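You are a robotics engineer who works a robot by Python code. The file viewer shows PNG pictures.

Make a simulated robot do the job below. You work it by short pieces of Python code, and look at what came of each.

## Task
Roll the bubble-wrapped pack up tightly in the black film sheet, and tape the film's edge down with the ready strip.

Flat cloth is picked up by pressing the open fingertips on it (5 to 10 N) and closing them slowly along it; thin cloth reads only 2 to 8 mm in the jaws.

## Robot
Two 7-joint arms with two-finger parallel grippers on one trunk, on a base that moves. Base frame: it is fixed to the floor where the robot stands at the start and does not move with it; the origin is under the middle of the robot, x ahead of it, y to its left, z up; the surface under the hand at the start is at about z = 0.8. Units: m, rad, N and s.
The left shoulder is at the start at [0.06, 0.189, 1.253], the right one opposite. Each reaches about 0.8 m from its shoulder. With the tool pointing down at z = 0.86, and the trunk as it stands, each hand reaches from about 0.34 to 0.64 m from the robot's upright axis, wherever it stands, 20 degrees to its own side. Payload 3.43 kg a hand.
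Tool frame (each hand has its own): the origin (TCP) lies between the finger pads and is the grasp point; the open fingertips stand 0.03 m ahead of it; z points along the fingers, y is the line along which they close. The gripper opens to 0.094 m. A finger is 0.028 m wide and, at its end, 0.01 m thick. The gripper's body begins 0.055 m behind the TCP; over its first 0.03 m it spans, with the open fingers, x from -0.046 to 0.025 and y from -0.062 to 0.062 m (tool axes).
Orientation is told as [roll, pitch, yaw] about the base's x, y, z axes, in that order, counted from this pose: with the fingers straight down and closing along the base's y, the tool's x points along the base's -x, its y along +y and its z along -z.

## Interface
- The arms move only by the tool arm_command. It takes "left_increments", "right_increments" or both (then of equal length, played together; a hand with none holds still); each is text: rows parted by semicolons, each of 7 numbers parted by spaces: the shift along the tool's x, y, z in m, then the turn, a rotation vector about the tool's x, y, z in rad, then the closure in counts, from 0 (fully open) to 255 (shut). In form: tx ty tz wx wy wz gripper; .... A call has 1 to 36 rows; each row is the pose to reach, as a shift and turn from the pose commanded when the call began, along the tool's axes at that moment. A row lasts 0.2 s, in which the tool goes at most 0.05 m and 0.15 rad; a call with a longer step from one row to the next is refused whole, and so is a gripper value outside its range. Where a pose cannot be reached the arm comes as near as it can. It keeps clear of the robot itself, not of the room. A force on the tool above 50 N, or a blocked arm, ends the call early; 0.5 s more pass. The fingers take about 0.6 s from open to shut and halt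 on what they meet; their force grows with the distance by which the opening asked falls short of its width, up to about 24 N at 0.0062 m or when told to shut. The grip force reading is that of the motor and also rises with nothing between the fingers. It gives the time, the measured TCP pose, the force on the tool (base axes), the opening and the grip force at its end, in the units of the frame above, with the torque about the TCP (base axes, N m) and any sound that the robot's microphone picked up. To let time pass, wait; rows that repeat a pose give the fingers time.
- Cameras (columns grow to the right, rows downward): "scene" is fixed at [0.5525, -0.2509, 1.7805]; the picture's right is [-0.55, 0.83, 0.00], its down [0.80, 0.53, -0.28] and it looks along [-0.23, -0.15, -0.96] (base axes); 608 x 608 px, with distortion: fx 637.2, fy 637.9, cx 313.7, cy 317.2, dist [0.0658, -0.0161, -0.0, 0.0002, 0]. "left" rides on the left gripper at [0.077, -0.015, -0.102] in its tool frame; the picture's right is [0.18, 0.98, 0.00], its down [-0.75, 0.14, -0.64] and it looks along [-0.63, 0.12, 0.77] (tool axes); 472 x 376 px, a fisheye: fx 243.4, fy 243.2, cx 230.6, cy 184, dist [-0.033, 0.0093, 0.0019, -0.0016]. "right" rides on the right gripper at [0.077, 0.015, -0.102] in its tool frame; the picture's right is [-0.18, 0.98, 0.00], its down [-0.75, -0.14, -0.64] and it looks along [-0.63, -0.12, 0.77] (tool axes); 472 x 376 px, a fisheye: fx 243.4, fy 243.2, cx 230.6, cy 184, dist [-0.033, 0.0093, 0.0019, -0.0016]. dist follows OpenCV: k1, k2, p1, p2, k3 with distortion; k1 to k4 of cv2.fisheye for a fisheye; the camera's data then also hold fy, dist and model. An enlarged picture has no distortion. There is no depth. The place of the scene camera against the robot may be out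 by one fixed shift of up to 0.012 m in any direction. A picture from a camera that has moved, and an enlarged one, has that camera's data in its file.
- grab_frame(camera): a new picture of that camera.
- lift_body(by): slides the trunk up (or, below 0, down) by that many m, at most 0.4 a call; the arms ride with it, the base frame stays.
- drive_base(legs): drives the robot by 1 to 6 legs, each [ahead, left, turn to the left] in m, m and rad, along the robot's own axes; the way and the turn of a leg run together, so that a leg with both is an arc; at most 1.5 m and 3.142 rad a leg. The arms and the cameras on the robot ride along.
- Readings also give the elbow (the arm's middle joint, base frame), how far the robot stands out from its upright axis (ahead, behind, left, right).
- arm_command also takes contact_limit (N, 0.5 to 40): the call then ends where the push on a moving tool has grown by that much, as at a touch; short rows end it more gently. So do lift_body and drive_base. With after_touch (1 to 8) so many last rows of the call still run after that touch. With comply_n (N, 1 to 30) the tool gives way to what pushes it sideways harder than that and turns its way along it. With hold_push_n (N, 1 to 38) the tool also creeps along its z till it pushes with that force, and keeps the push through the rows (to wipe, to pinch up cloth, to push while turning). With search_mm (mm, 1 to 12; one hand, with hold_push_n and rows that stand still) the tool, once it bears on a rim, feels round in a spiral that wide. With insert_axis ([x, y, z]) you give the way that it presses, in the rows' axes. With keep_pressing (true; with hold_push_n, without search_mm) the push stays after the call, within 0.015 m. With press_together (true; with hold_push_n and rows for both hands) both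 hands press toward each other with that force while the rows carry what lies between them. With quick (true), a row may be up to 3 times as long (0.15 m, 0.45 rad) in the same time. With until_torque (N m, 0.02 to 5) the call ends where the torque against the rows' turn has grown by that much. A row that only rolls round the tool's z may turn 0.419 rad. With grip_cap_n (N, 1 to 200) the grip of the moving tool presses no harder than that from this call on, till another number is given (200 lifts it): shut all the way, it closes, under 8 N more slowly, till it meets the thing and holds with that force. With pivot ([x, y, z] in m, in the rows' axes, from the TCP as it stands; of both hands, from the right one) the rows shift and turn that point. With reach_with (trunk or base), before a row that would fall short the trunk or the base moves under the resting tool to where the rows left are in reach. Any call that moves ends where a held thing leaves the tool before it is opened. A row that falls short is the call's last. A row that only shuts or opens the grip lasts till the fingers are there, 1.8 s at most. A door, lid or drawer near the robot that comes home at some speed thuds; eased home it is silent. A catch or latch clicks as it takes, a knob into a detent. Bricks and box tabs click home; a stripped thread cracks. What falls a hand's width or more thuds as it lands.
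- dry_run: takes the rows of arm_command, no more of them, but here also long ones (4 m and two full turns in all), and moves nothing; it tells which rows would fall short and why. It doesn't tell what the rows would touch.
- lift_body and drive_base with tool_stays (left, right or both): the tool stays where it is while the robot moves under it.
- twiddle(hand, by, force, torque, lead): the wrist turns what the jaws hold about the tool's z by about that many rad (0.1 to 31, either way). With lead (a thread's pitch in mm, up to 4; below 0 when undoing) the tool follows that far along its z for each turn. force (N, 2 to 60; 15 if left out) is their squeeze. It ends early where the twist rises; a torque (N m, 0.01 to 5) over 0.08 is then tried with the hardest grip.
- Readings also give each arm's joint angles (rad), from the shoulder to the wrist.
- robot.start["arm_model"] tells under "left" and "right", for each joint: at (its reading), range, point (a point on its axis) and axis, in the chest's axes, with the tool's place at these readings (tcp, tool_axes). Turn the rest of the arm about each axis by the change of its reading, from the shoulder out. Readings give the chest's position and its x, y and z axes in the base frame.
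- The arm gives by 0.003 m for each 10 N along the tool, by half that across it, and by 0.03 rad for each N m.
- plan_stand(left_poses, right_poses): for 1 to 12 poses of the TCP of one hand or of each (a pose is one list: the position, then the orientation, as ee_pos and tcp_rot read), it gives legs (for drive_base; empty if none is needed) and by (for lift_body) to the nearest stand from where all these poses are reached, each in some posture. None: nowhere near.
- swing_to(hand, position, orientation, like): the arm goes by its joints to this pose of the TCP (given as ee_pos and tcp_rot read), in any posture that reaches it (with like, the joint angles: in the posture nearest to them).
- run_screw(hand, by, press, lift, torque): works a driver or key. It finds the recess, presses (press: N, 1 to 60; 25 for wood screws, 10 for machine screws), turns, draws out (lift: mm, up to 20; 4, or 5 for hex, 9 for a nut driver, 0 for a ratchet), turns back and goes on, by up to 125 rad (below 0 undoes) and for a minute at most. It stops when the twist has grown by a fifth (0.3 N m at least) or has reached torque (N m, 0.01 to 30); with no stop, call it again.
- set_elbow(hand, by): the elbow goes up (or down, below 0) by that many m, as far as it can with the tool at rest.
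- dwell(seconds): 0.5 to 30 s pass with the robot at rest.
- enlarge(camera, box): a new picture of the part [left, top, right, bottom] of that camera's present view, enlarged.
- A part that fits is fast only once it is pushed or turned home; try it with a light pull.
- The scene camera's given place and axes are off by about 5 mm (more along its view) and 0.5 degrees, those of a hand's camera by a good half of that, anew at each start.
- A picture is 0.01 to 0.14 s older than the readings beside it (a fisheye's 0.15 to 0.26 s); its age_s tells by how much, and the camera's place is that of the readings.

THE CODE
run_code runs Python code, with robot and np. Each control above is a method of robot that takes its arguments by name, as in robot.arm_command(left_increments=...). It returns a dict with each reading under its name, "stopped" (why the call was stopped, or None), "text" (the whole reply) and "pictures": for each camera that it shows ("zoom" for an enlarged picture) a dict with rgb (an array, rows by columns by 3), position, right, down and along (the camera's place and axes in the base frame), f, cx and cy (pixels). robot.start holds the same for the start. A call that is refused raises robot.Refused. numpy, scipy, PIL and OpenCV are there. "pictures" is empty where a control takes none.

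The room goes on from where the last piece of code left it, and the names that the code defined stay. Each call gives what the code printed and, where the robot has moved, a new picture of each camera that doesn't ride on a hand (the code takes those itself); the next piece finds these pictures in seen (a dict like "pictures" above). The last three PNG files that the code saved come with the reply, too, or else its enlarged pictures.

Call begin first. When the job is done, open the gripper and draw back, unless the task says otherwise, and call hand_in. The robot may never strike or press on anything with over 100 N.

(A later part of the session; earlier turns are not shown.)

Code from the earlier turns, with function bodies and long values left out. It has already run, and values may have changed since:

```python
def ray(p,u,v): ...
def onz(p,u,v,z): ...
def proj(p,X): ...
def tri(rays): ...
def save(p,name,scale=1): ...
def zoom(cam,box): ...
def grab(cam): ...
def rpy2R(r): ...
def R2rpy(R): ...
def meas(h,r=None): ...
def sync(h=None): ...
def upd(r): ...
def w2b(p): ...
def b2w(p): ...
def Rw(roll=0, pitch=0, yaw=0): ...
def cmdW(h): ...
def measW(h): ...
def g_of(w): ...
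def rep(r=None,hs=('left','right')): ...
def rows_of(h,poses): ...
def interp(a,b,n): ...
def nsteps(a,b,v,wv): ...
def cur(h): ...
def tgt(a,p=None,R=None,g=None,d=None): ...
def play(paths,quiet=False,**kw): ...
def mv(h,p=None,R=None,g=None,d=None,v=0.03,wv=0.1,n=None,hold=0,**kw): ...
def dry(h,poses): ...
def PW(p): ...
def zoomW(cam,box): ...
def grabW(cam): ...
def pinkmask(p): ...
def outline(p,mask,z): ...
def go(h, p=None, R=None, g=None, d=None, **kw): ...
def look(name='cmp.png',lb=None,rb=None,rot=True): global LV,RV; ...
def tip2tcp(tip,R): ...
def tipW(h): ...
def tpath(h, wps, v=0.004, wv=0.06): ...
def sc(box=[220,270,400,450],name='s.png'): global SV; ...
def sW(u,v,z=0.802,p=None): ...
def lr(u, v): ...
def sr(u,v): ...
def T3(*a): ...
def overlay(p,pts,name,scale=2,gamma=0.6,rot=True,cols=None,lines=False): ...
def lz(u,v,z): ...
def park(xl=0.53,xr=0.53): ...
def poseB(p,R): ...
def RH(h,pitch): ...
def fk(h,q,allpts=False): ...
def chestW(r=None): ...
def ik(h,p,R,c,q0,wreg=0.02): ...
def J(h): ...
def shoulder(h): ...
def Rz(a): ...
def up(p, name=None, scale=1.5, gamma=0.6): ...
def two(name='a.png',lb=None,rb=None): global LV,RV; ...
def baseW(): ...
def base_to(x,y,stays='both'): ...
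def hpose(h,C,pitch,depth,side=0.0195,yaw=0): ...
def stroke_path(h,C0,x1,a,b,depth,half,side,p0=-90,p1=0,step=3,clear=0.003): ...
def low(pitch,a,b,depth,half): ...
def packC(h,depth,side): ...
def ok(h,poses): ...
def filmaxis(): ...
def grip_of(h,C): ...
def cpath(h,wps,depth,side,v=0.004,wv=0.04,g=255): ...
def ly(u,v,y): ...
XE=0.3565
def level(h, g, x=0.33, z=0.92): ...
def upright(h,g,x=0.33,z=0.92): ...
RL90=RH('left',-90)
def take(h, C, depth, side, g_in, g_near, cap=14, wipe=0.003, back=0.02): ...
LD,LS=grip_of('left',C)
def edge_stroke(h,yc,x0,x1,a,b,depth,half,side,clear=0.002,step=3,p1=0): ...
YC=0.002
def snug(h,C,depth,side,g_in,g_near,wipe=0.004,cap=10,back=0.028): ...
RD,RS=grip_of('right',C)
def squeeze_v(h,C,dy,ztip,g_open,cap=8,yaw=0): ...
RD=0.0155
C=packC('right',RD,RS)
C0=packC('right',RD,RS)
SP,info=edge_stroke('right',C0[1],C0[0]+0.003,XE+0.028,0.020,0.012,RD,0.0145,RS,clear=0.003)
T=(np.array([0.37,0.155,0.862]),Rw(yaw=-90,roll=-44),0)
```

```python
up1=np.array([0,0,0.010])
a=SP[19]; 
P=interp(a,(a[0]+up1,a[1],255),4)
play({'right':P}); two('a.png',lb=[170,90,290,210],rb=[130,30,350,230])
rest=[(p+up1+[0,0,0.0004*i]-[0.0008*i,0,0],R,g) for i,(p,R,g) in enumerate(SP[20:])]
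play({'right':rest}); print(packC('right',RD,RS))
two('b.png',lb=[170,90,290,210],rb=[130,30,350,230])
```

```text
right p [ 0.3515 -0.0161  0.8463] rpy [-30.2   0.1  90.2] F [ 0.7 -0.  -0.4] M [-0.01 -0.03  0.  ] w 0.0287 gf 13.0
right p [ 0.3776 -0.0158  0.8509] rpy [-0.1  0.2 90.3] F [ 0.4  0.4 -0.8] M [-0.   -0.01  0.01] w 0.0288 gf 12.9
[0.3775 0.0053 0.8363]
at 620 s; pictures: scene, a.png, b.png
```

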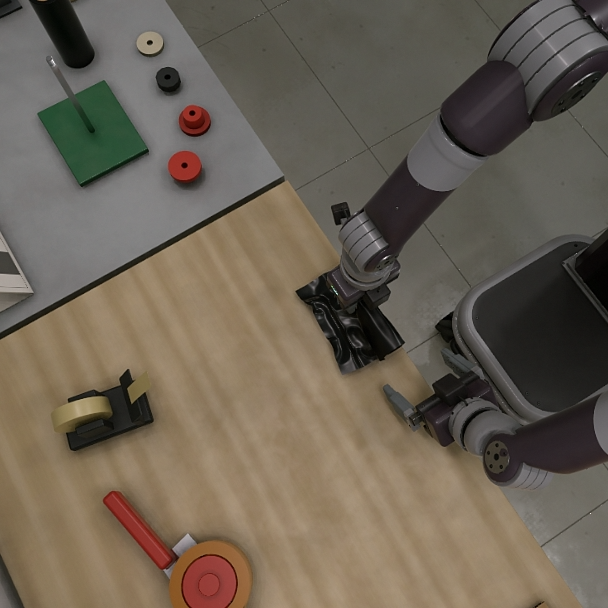

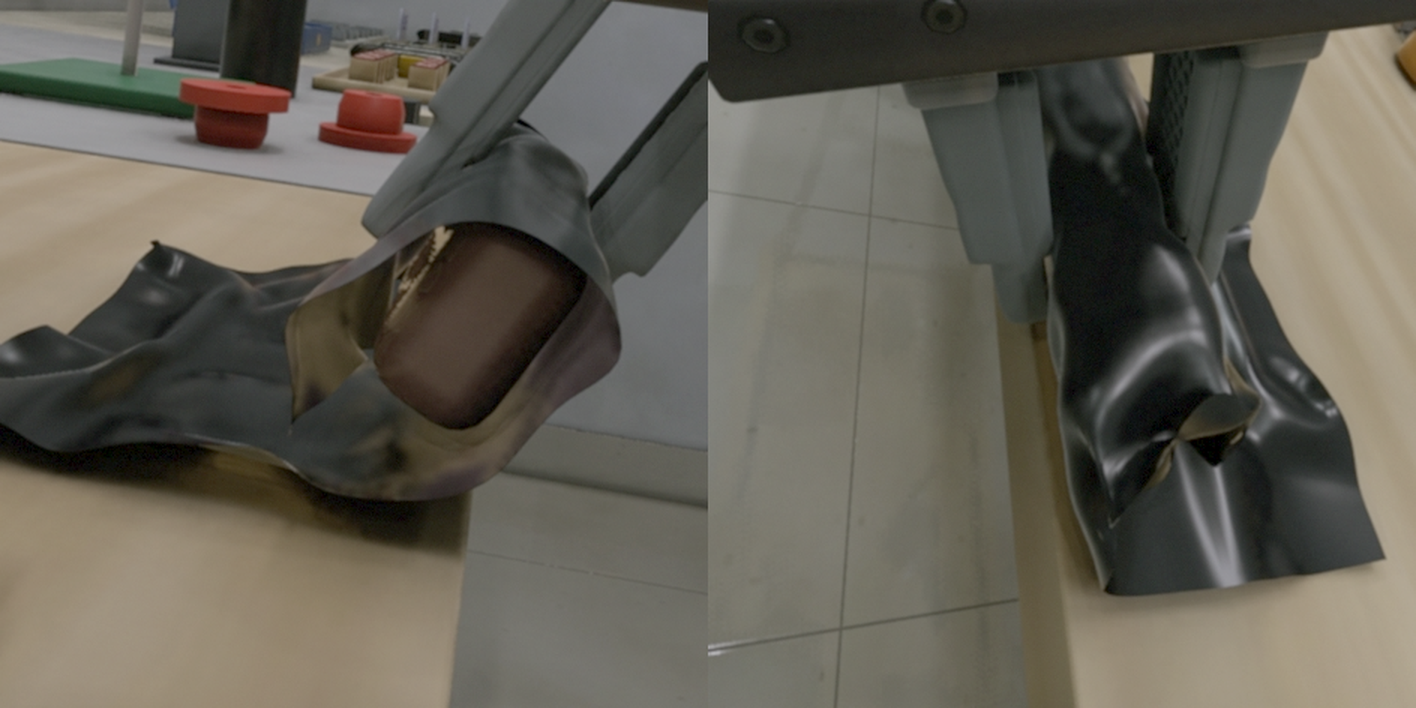

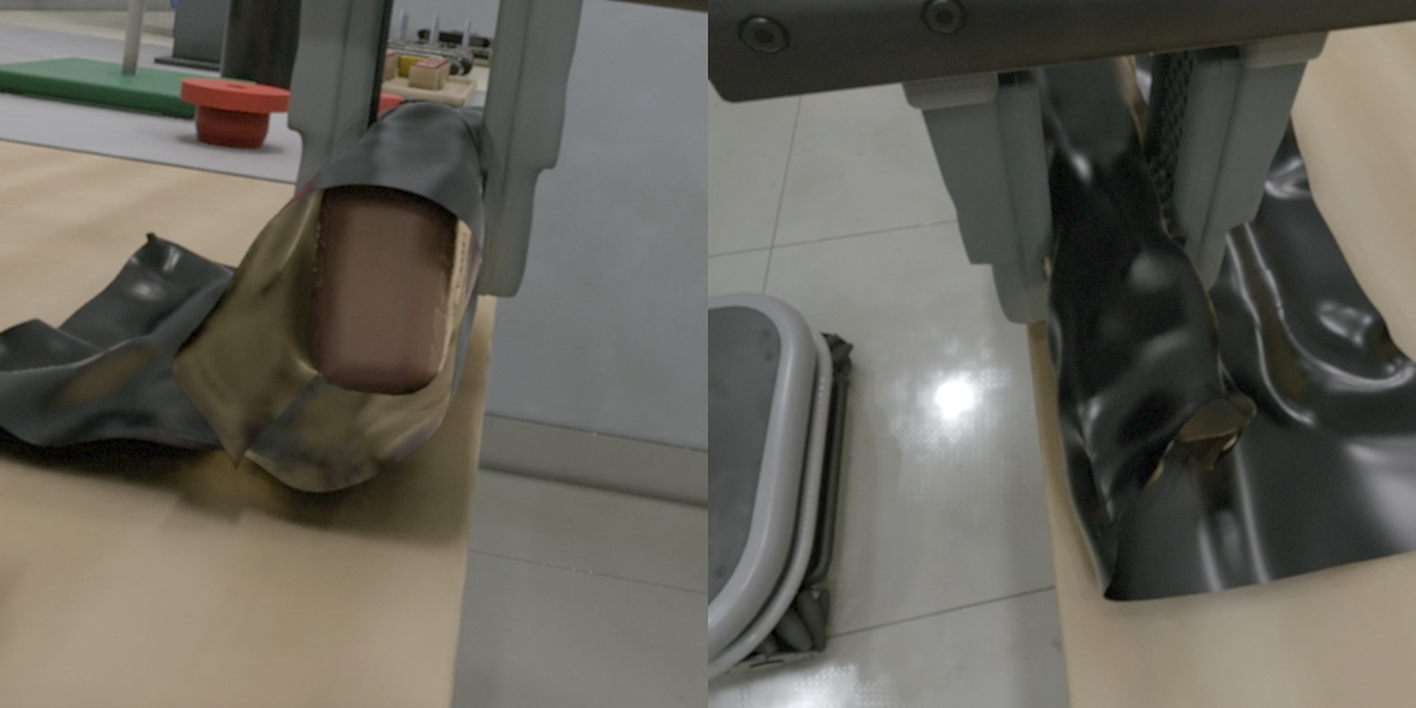

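```python
C=packC('right',RD,RS); print(C)
RLa=Rw(yaw=-90,roll=-35)
tipA=np.array([C[0]+0.008,0.048,0.828])
g74=g_of(0.074)
P=[(tip2tcp(tipA+[0,0.04,0.05],RLa),RLa,g74),(tip2tcp(tipA,RLa),RLa,g74),(tip2tcp(tipA-[0.008,0,0.014],RLa),RLa,g74)]
ok('left',P)
go('left',p=P[0][0],R=RLa,g=g74,v=0.02)
go('left',p=P[1][0],v=0.008)
two('a.png',lb=[150,60,310,220],rb=[130,30,350,230])
mv('left',d=[-0.008,0,0],g=g_of(0.034),n=14,hold=1)
two('b.png',lb=[150,60,310,220],rb=[130,30,350,230])
```

```text
[0.3775 0.0053 0.8363]
left p [0.3855 0.1037 0.903 ] rpy [  0.1 -35.1 -90.3] F [ 0.5 -1.1 -1.1] M [0.02 0.01 0.03] w 0.0757 gf 0.1
left p [0.387  0.0661 0.8526] rpy [  0.5 -35.2 -90. ] F [-0.1 -0.8 -0.1] M [0.   0.01 0.01] w 0.0747 gf 0.0
left p [0.3771 0.0651 0.8527] rpy [  0.5 -35.2 -90.1] F [-0.6  0.1  0.6] M [-0.02  0.    0.02] w 0.0337 gf 0.1
at 631 s; pictures: scene, a.png, b.png
```

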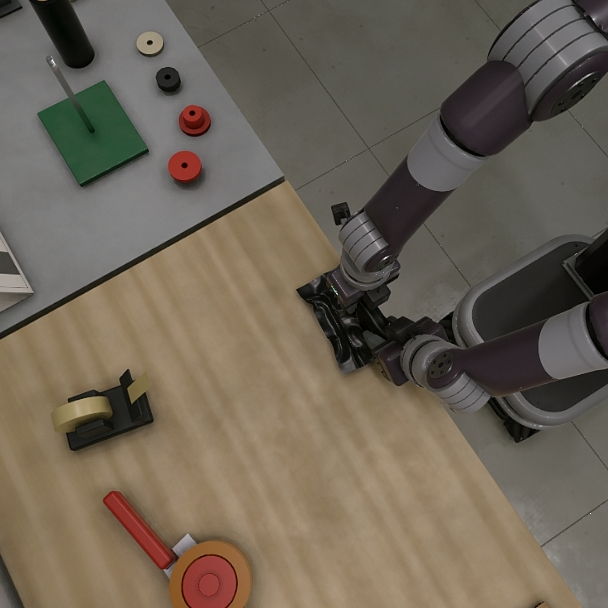

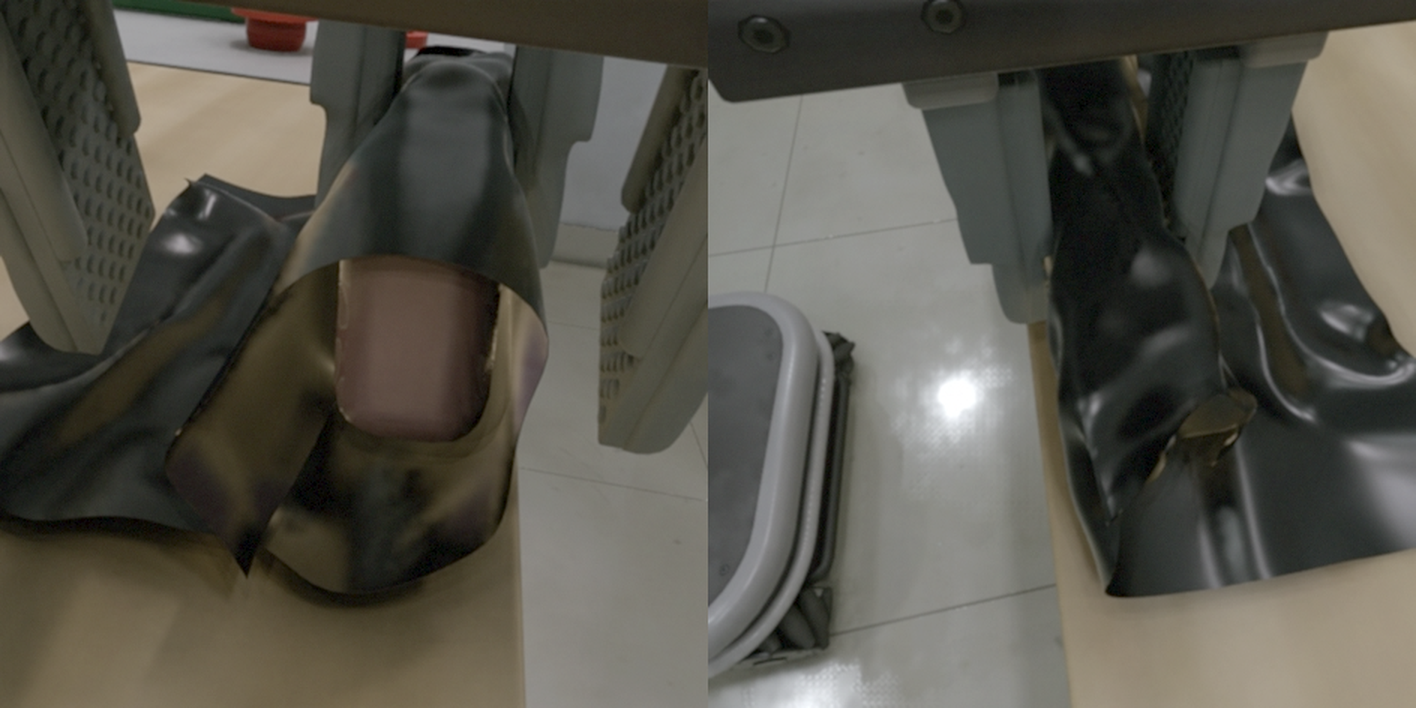

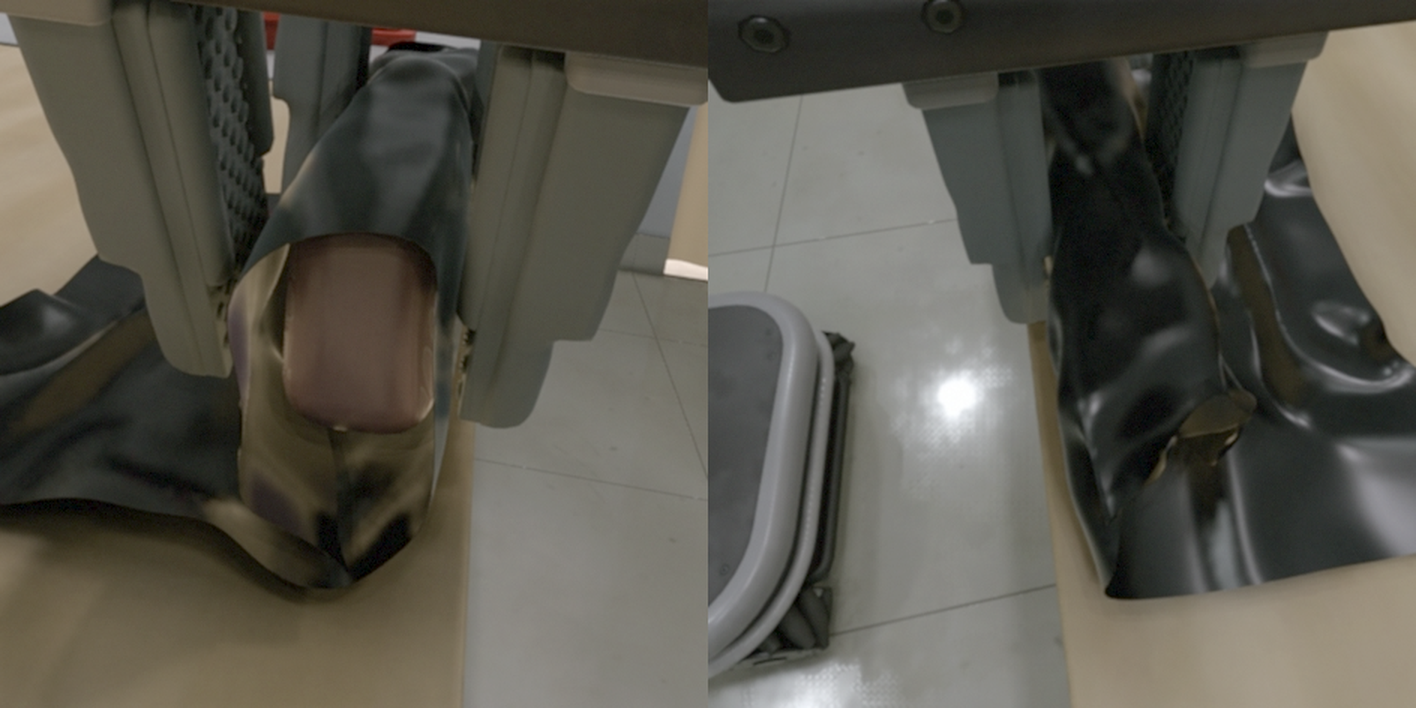

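```python
def both(d,n,**kw):
    paths={h:interp(cur(h),tgt(cur(h),d=d),n) for h in('left','right')}
    return play(paths,**kw)
sync()
both([0.003,0,-0.007],6); two('a.png',lb=[150,60,310,220],rb=[130,30,350,230])
both([0.002,0,-0.005],5)
mv('right',d=[0,0,-0.008],v=0.001,contact_limit=3)
mv('right',n=1,hold=5,hold_push_n=6)
print(packC('right',RD,RS))
two('b.png',lb=[150,60,310,220],rb=[130,30,350,230])
```

```text
left p [0.3802 0.0646 0.8468] rpy [  0.5 -35.2 -90. ] F [-0.1 -0.5  0.7] M [0.   0.02 0.  ] w 0.0337 gf 0.0
right p [ 0.3816 -0.0172  0.844 ] rpy [ 0.1  0.1 90.3] F [-0.2  0.4 -1. ] M [0.02 0.01 0.  ] w 0.0283 gf 14.4
left p [0.3831 0.0652 0.8396] rpy [  0.5 -35.2 -90. ] F [ 0.4  0.4 -0.2] M [ 0.01  0.03 -0.02] w 0.0337 gf 0.0
right p [ 0.3826 -0.0163  0.8401] rpy [-0.1  0.2 90.3] F [ 0.6 -1.3  0.2] M [ 0.01  0.04 -0.02] w 0.0283 gf 13.6

right p [ 0.3839 -0.0168  0.8393] rpy [-0.1  0.1 90.3] F [ 0.5 -0.9  0.4] M [ 0.03 -0.02 -0.02] w 0.0283 gf 13.9
STOPPED stopped in row 5 (right hand): the force on the tool changed by as much as was asked; the commanded pose now lies on the row's line, as far along as the tool got
right p [ 0.3838 -0.0164  0.839 ] rpy [-0.1  0.1 90.3] F [-1.5 -0.8  4.6] M [ 0.02 -0.01 -0.01] w 0.0283 gf 14.2
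[0.3837 0.0047 0.8245]
at 640 s; pictures: scene, a.png, b.png
```

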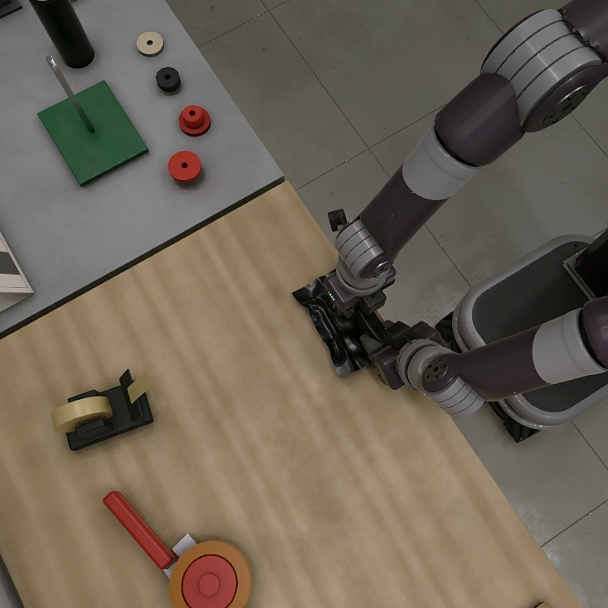

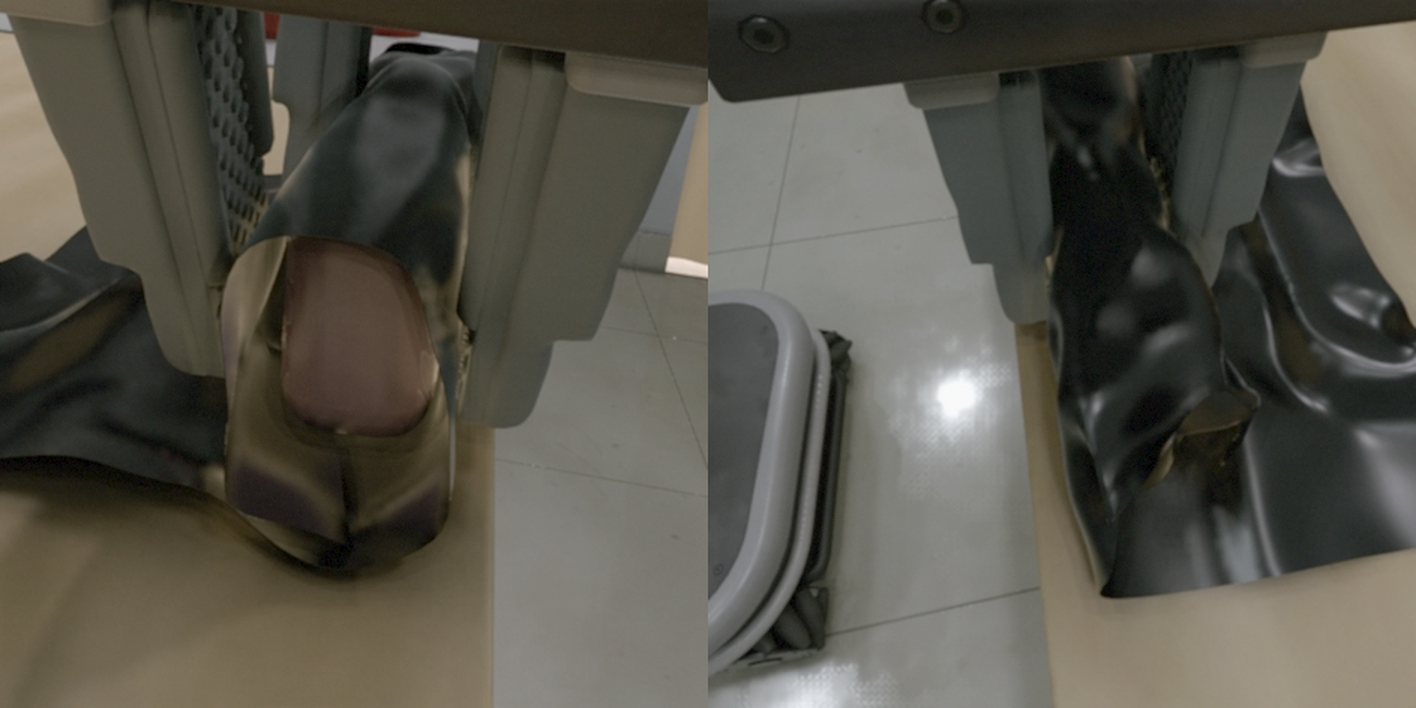

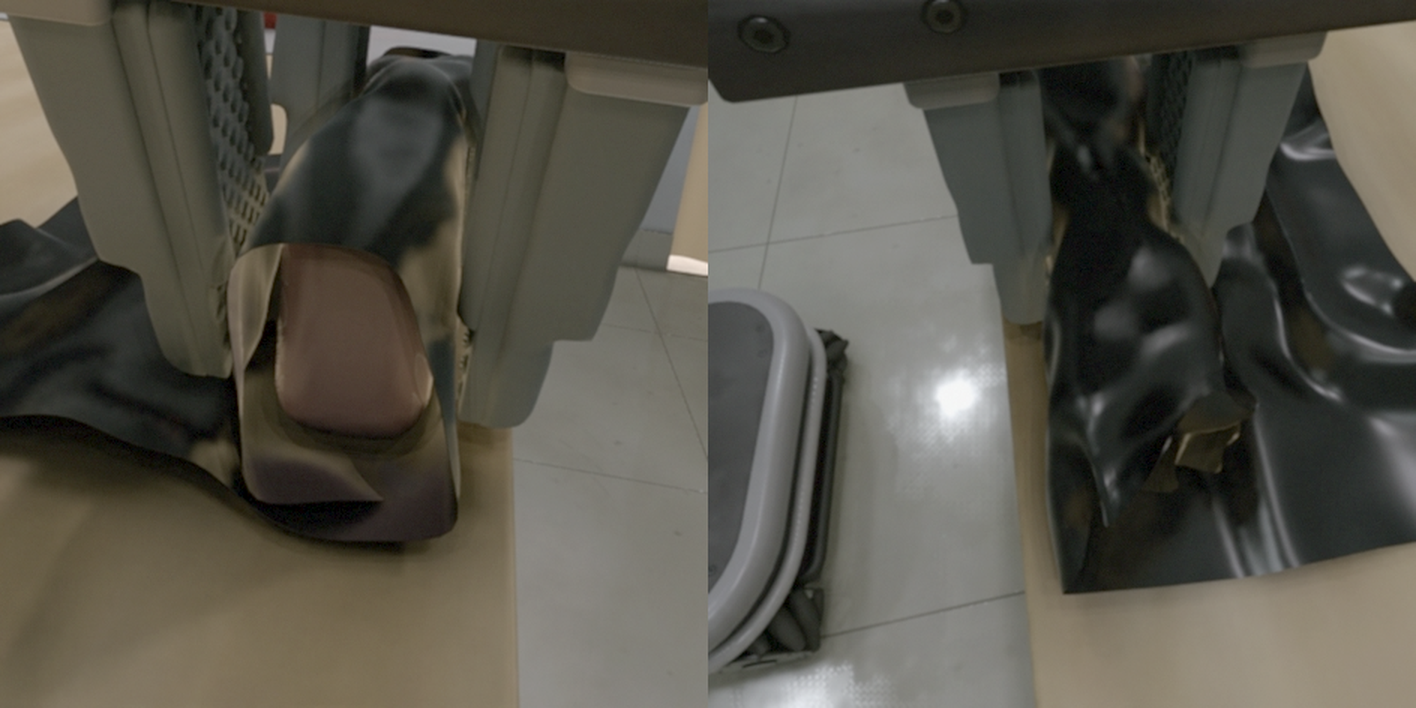

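```python
sync('left')
mv('left',g=g_of(0.05),n=3,hold=1,quiet=True)
mv('left',d=[0,0.035,0.04],v=0.01,quiet=True)
T=(np.array([0.385,0.155,0.862]),Rw(yaw=-90,roll=-44),0); ok('left',[T]); go('left',p=T[0],R=T[1],g=0,v=0.02)
two('a.png',lb=[170,90,290,210],rb=[130,30,350,230]); sc(box=[260,230,430,400])
```

```text
left p [0.3858 0.1539 0.8609] rpy [ -0.1 -44.1 -90.3] F [ 0.1 -0.5  0.1] M [0.01 0.02 0.  ] w 0.0934 gf 0.2
at 648 s; pictures: scene, a.png, s.png
```

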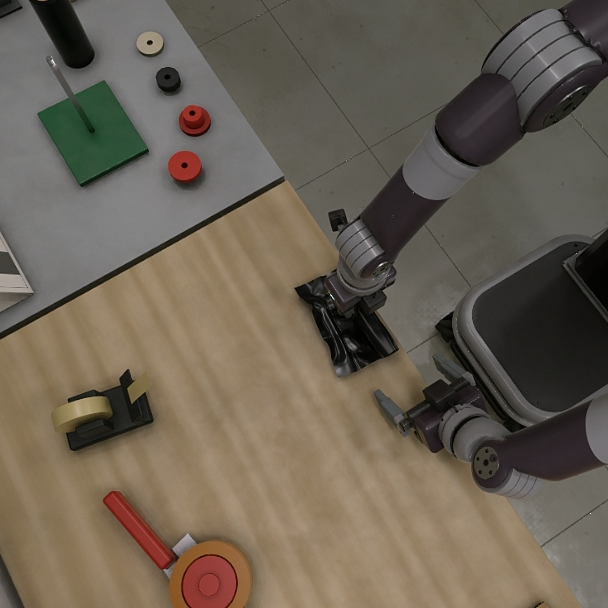

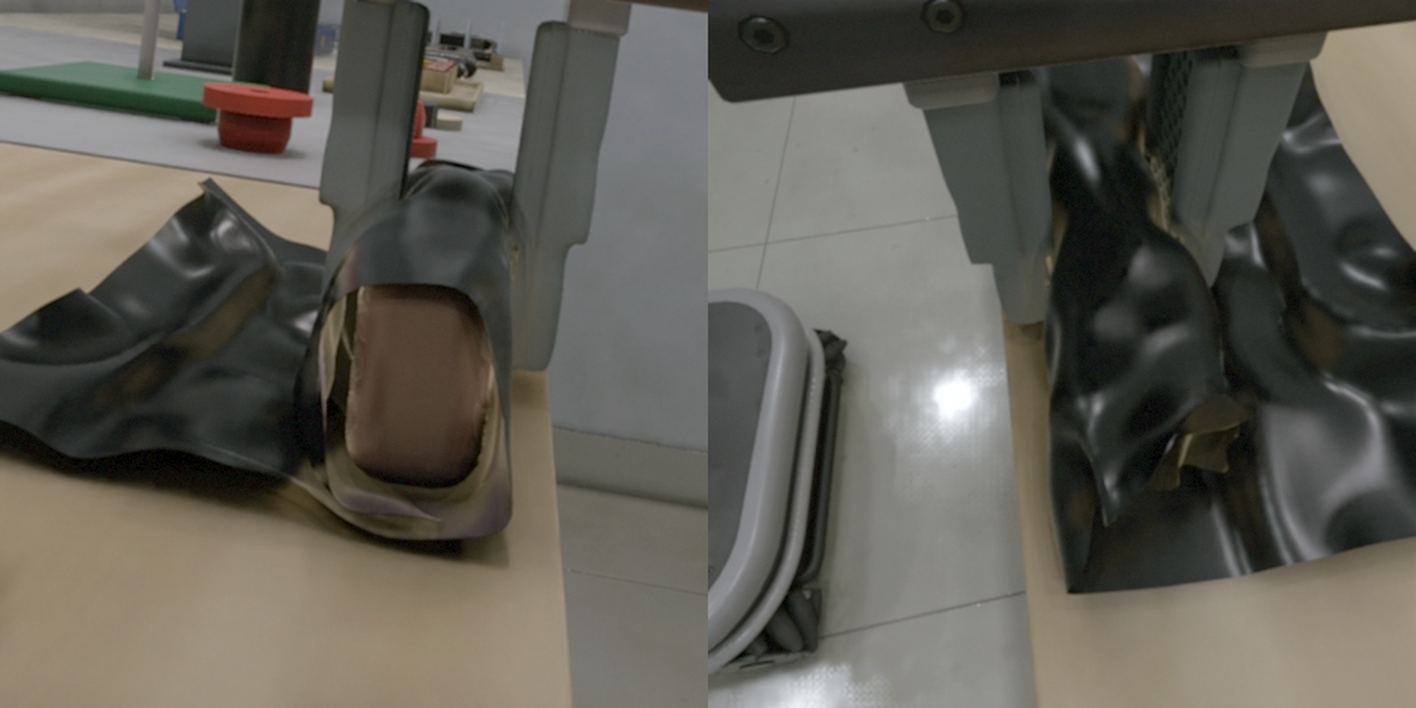

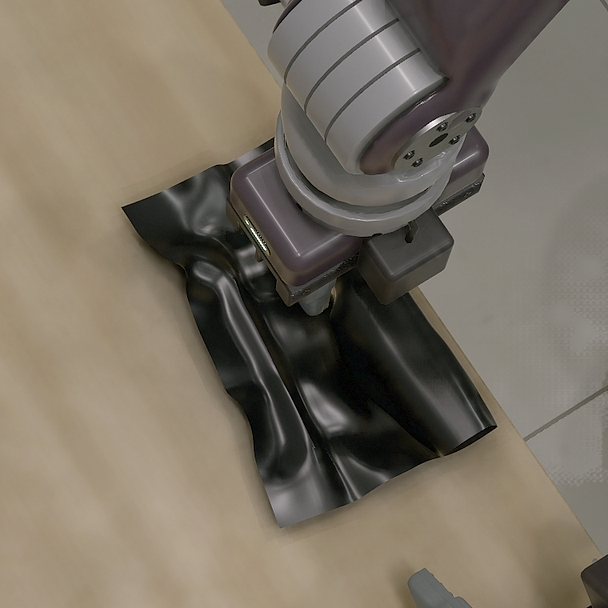

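```python
for nm,uv,z in [('farR',(121,207),.82),('farL',(279,528),.812)]: print(nm,sW(*uv,z))
sync('right'); C=packC('right',RD,RS)
P=cpath('right',[([C[0]-0.004,C[1],C[2]+0.001],0,0),([0.358,YC,C[2]+0.0012],0,0)],RD,RS,v=0.003)
ok('right',P); play({'right':P})
level('left',g_of(0.07))
base_to(-0.178,-0.05,stays='right'); rep()
P=cpath('right',[([0.343,YC,0.8245],0,0)],RD,RS); ok('right',P); play({'right':P})
C=packC('right',RD,RS); print(C)
g7=g_of(0.072)
pT,_=hpose('left',C,-90,0.007,0.020)
P=[(np.array([0.285,0.13,0.83]),RL90,g7),(np.array([0.283,pT[1],C[2]]),RL90,g7),(pT,RL90,g7)]
ok('left',P)
mv('left',p=P[0][0],R=RL90,g=g7,v=0.02,quiet=True)
go('left',p=P[1][0],v=0.012)
two()
```

```text
farR [ 0.4524 -0.084   0.82  ]
farL [0.4699 0.0738 0.812 ]
right p [ 0.3562 -0.0185  0.838 ] rpy [ 0.1 -0.2 89.7] F [0.8 0.4 2.1] M [-0.08 -0.05  0.01] w 0.0283 gf 14.4
left p [0.3298 0.3624 0.9203] rpy [ -0.1   0.3 -89.9] F [ 0.1 -0.7 -0.4] M [ 0.01 -0.03 -0.01] w 0.0698 gf 0.1
left p [0.3298 0.3629 0.92  ] rpy [ 89.8   0.3 -89.9] F [0.4 0.1 0. ] M [0.   0.01 0.  ] w 0.0698 gf 0.0
[ 0.016  0.81   1.414  1.035 -0.005 -1.689 -1.576]
base (array([-0.1808, -0.0489]), np.float64(-0.011394333261389278)) chest z 1.207
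left p [0.3123 0.1405 0.9196] rpy [ 89.8   0.2 -90. ] F [-0.6 -0.5 -0.1] M [0.01 0.   0.  ] w 0.0698 gf 0.0
right p [ 0.3576 -0.0153  0.8386] rpy [ 0.2  0.  89.5] F [ 0.4 -0.7  0.7] M [-0.03  0.03 -0.01] w 0.0283 gf 13.6
right p [ 0.3412 -0.0215  0.8377] rpy [ 0.2 -0.1 90.1] F [0.4 0.2 0.6] M [ 0.02  0.01 -0.01] w 0.0283 gf 14.2
[ 0.3411 -0.0004  0.8232]
left p [0.2827 0.019  0.8234] rpy [ 90.1   0.2 -89.9] F [-0.3  0.5 -1. ] M [-0.01 -0.04 -0.01] w 0.0716 gf 0.0
at 677 s; pictures: scene, a.png
```

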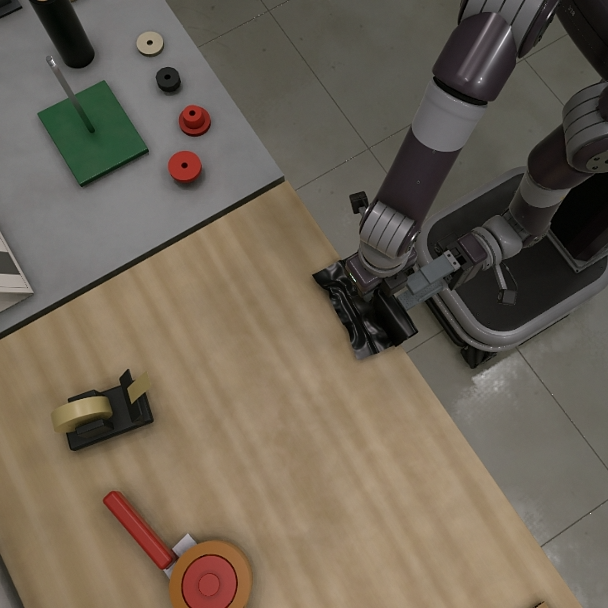

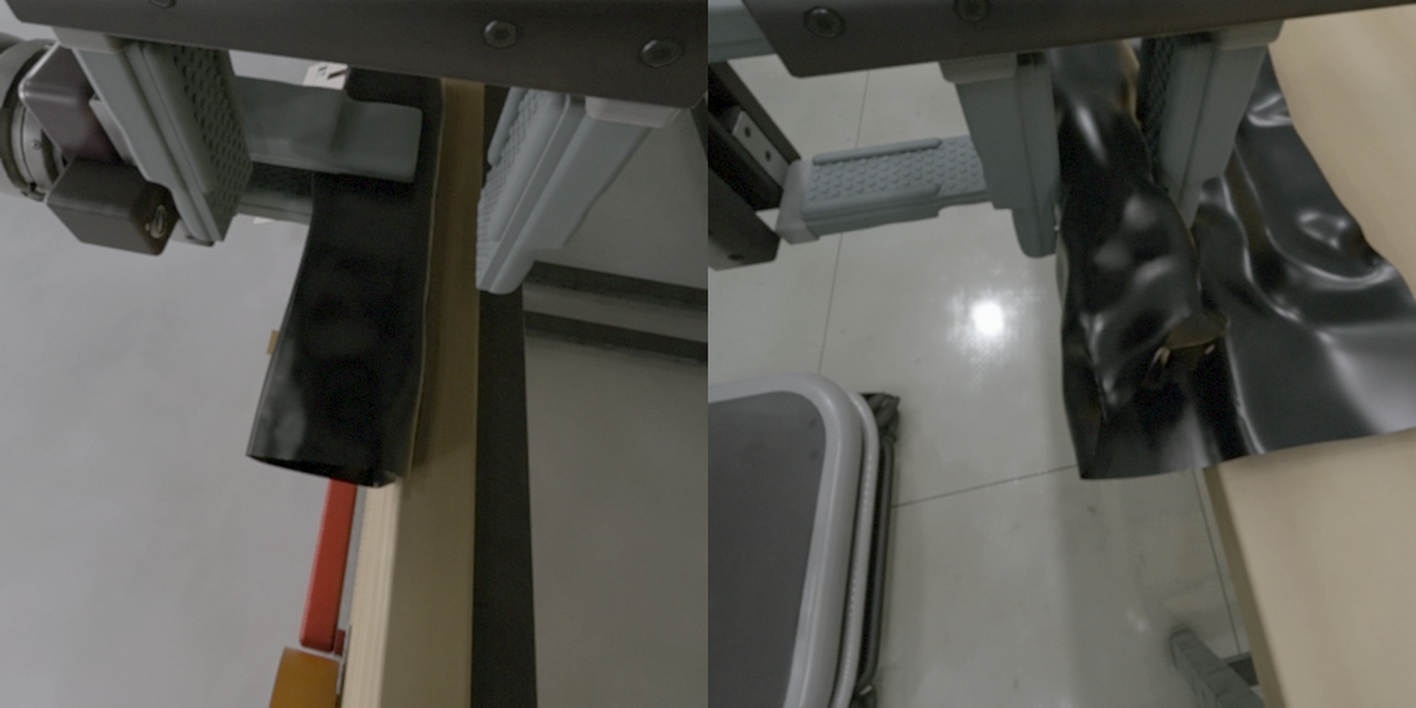

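```python
import inspect
rep()
print(C,RD,RS,LD,LS,g7)
```

```text
left p [0.2827 0.019  0.8234] rpy [ 90.1   0.2 -89.9] F [-0.3  0.5 -1. ] M [-0.01 -0.04 -0.01] w 0.0716 gf 0.0
right p [ 0.3415 -0.0218  0.8379] rpy [ 0.2 -0.2 90.1] F [-0.9  0.5 -0.1] M [0.03 0.   0.01] w 0.0283 gf 13.9
[ 0.3411 -0.0004  0.8232] 0.0155 0.021091529661246503 0.00814772845702473 0.019746148722167716 60
at 677 s; pictures: none, as the robot has not moved
```

```python
two('a.png',[0,0,472,376],[0,0,472,376]); sc()
print(baseW(), shoulder('left'), shoulder('right'), J('left'), J('right'))
```

```text
(array([-0.1808, -0.0489]), np.float64(-0.011394333261389278)) [-0.1145  0.1374  1.108 ] [-0.1183 -0.2403  1.1084] [-0.538  1.321  1.215  0.693  0.552 -1.648 -1.529] [-0.45   1.229  0.337  0.871  0.005  0.705 -1.136]
at 682 s; pictures: a.png, s.png
```

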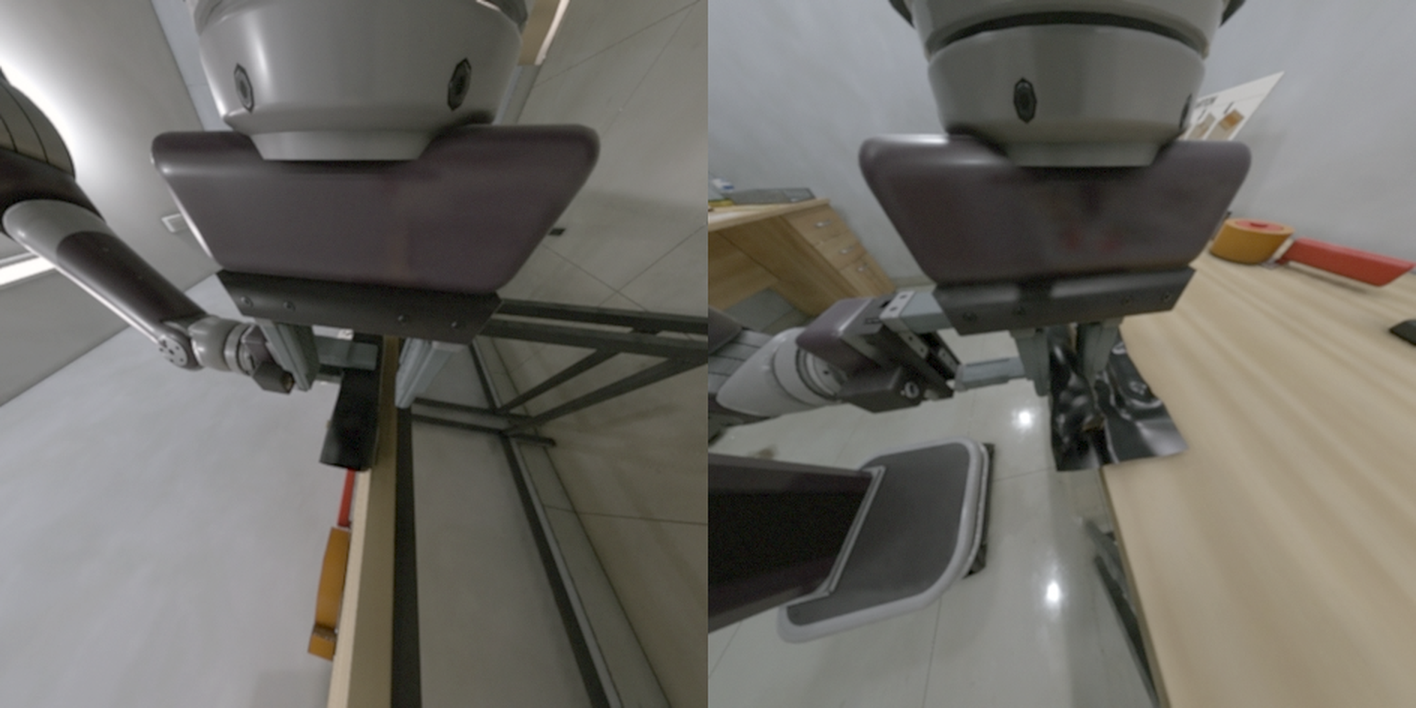

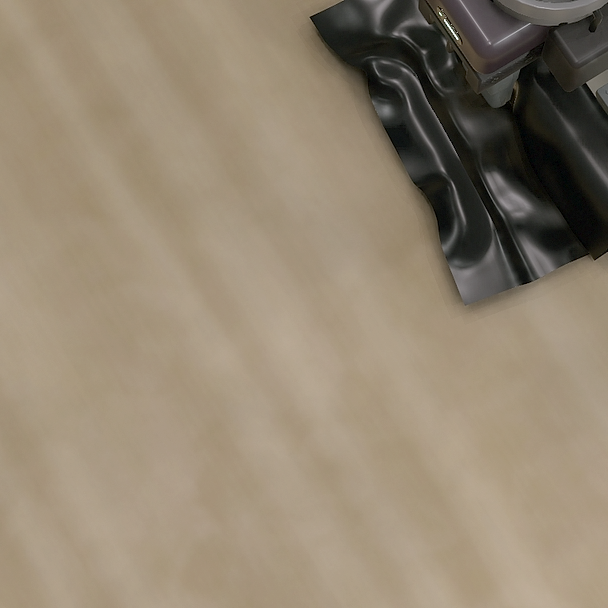

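```python
pT,R=hpose('left',C,-90,0.007,0.020); print(pT, pT+0.03*R[:,2])
ok('left',[(pT,R,g7),(pT-[0.028,0,0],R,g7)])
go('left',p=pT-[0.028,0,0],R=R,g=g7,v=0.008)
mv('left',g=g_of(0.056),n=4,quiet=True)
mv('left',p=pT-[0.008,0,0],v=0.003,contact_limit=3)
two('a.png',[130,60,330,260],[120,60,360,300]); sc([310,200,440,330])
```

```text
[0.3181 0.0196 0.8232] [0.3481 0.0196 0.8232]
left p [0.29   0.02   0.8236] rpy [ 90.1   0.2 -89.9] F [-0.4 -0.4  0.3] M [-0.03 -0.   -0.01] w 0.0716 gf 0.0
left p [0.3105 0.02   0.8227] rpy [ 90.   -0.1 -89.9] F [ 0.5 -0.6  0.2] M [ 0.01  0.03 -0.01] w 0.0566 gf 0.0
at 691 s; pictures: scene, a.png, s.png
```

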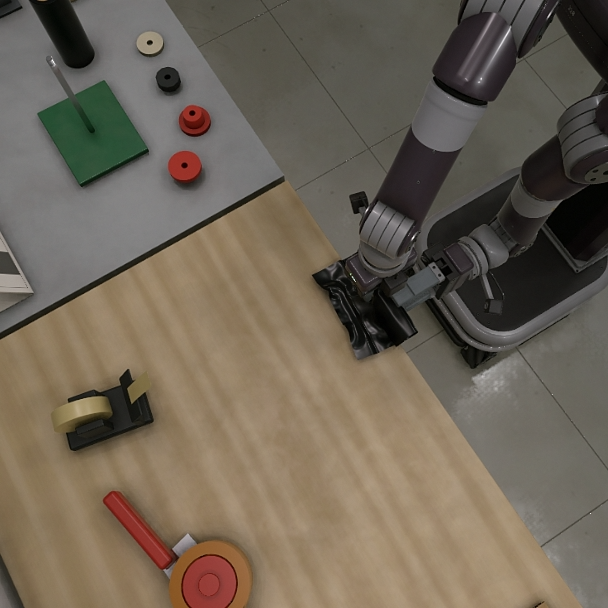

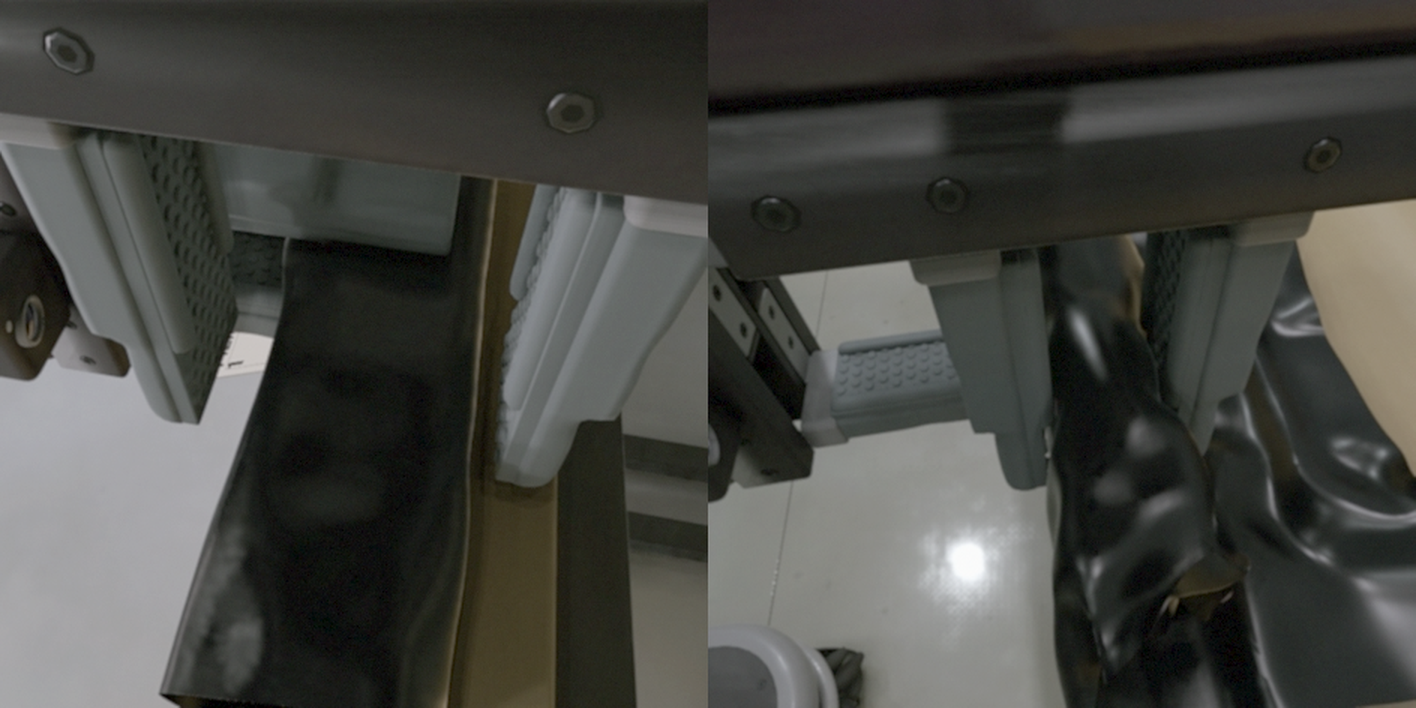

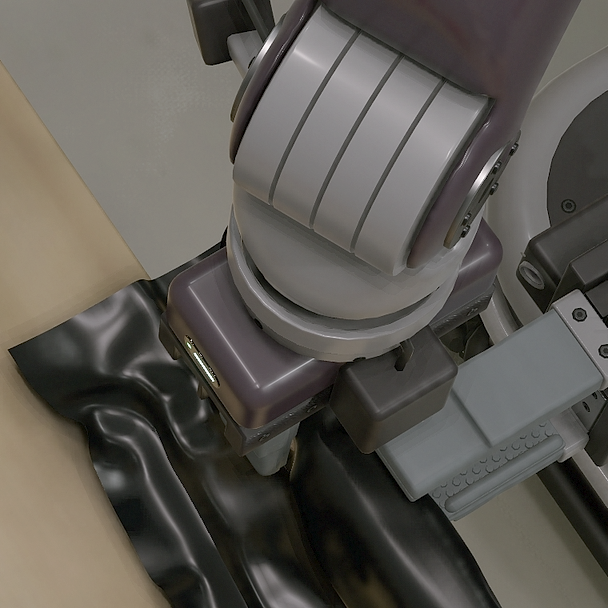

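```python
mv('left',p=pT-[0.003,0,0],v=0.003,quiet=True)
mv('left',g=255,n=1,hold=5,grip_cap_n=2.5)
mv('left',d=[0.003,0,0],n=4,hold=1)
mv('left',g=255,n=1,hold=4,grip_cap_n=14)
rep()
two('a.png',[130,60,330,260],[120,60,360,300]); sc([310,240,440,370])
```

```text
left p [0.3151 0.0198 0.8232] rpy [ 89.8  -0.1 -89.8] F [0.6 0.6 0.4] M [0.12 0.12 0.01] w 0.0429 gf 3.9
left p [0.3177 0.0204 0.8227] rpy [ 89.8   0.  -89.8] F [-0.3  1.4  0.7] M [0.1  0.19 0.02] w 0.0429 gf 3.1
left p [0.3175 0.0208 0.823 ] rpy [ 89.8   0.  -89.8] F [-1.   0.1 -0.3] M [0.18 0.15 0.07] w 0.0427 gf 13.5
left p [0.3175 0.0208 0.823 ] rpy [ 89.8   0.  -89.8] F [-1.   0.1 -0.3] M [0.18 0.15 0.07] w 0.0427 gf 13.5
right p [ 0.3421 -0.0217  0.8397] rpy [ 0.1 -0.2 90. ] F [ 1.9 -0.8  5.2] M [ 0.01 -0.07 -0.09] w 0.0283 gf 14.2
at 701 s; pictures: scene, a.png, s.png
```

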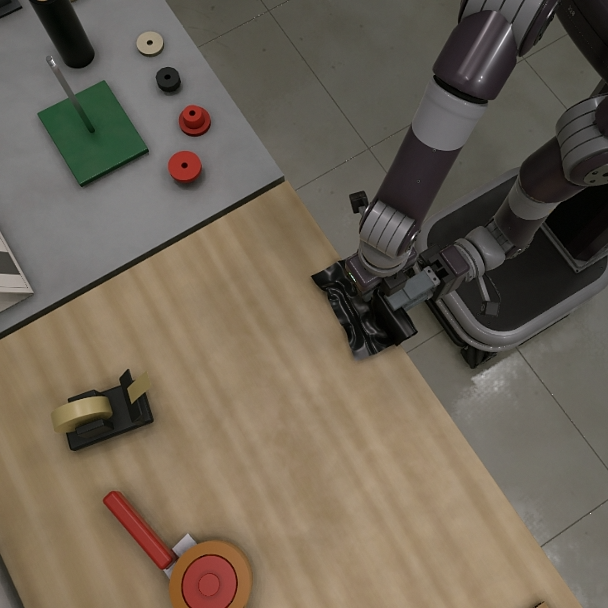

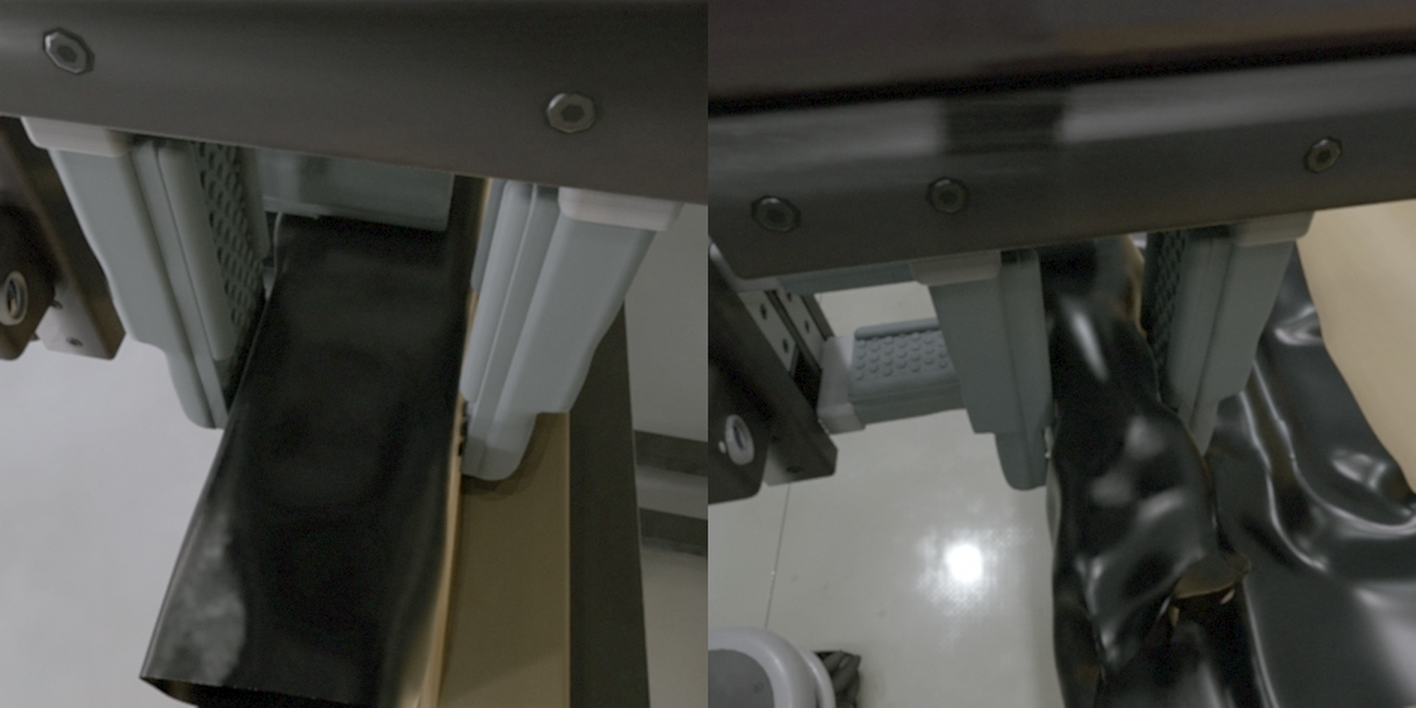

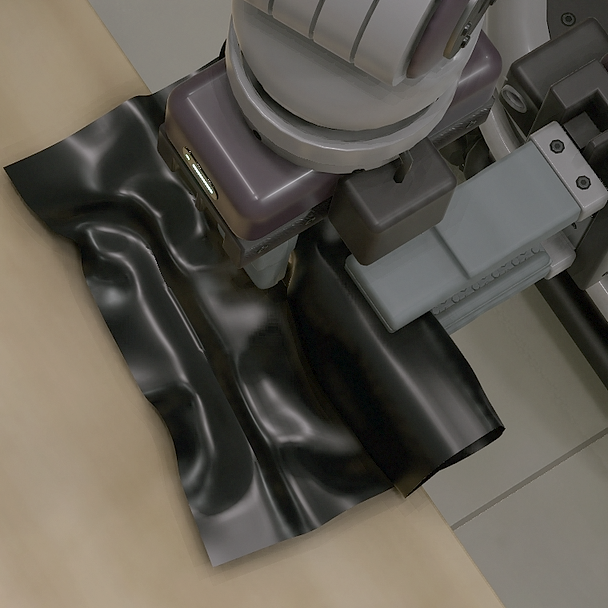

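```python
C=packC('right',RD,RS); print(C)
LD,LS=grip_of('left',C); print(LD,LS)
mv('right',g=g_of(0.040),n=4,hold=2)
sync('right')
mv('right',d=[0,0,0.055],v=0.006)
rep()
two('a.png',[130,60,330,260],[100,20,380,300]); sc([310,240,440,370])
```

```text
[ 0.3421 -0.0006  0.8253]
0.005443437728236952 0.021440902693133167
right p [ 0.3432 -0.0218  0.8404] rpy [ 0.1 -0.1 89.8] F [0.2 0.3 0.2] M [-0.02  0.04  0.03] w 0.04 gf 0.1
right p [ 0.3416 -0.0224  0.8939] rpy [ 0.1 -0.1 89.8] F [ 0.6 -0.7 -0.2] M [-0.01  0.02  0.03] w 0.04 gf 0.0
left p [0.3174 0.0205 0.8242] rpy [ 90.1  -0.3 -89.9] F [ 0.1  0.3 -0.3] M [0.01 0.03 0.01] w 0.0421 gf 12.9
right p [ 0.3416 -0.0224  0.8939] rpy [ 0.1 -0.1 89.8] F [ 0.6 -0.7 -0.2] M [-0.01  0.02  0.03] w 0.04 gf 0.0
at 709 s; pictures: scene, a.png, s.png
```

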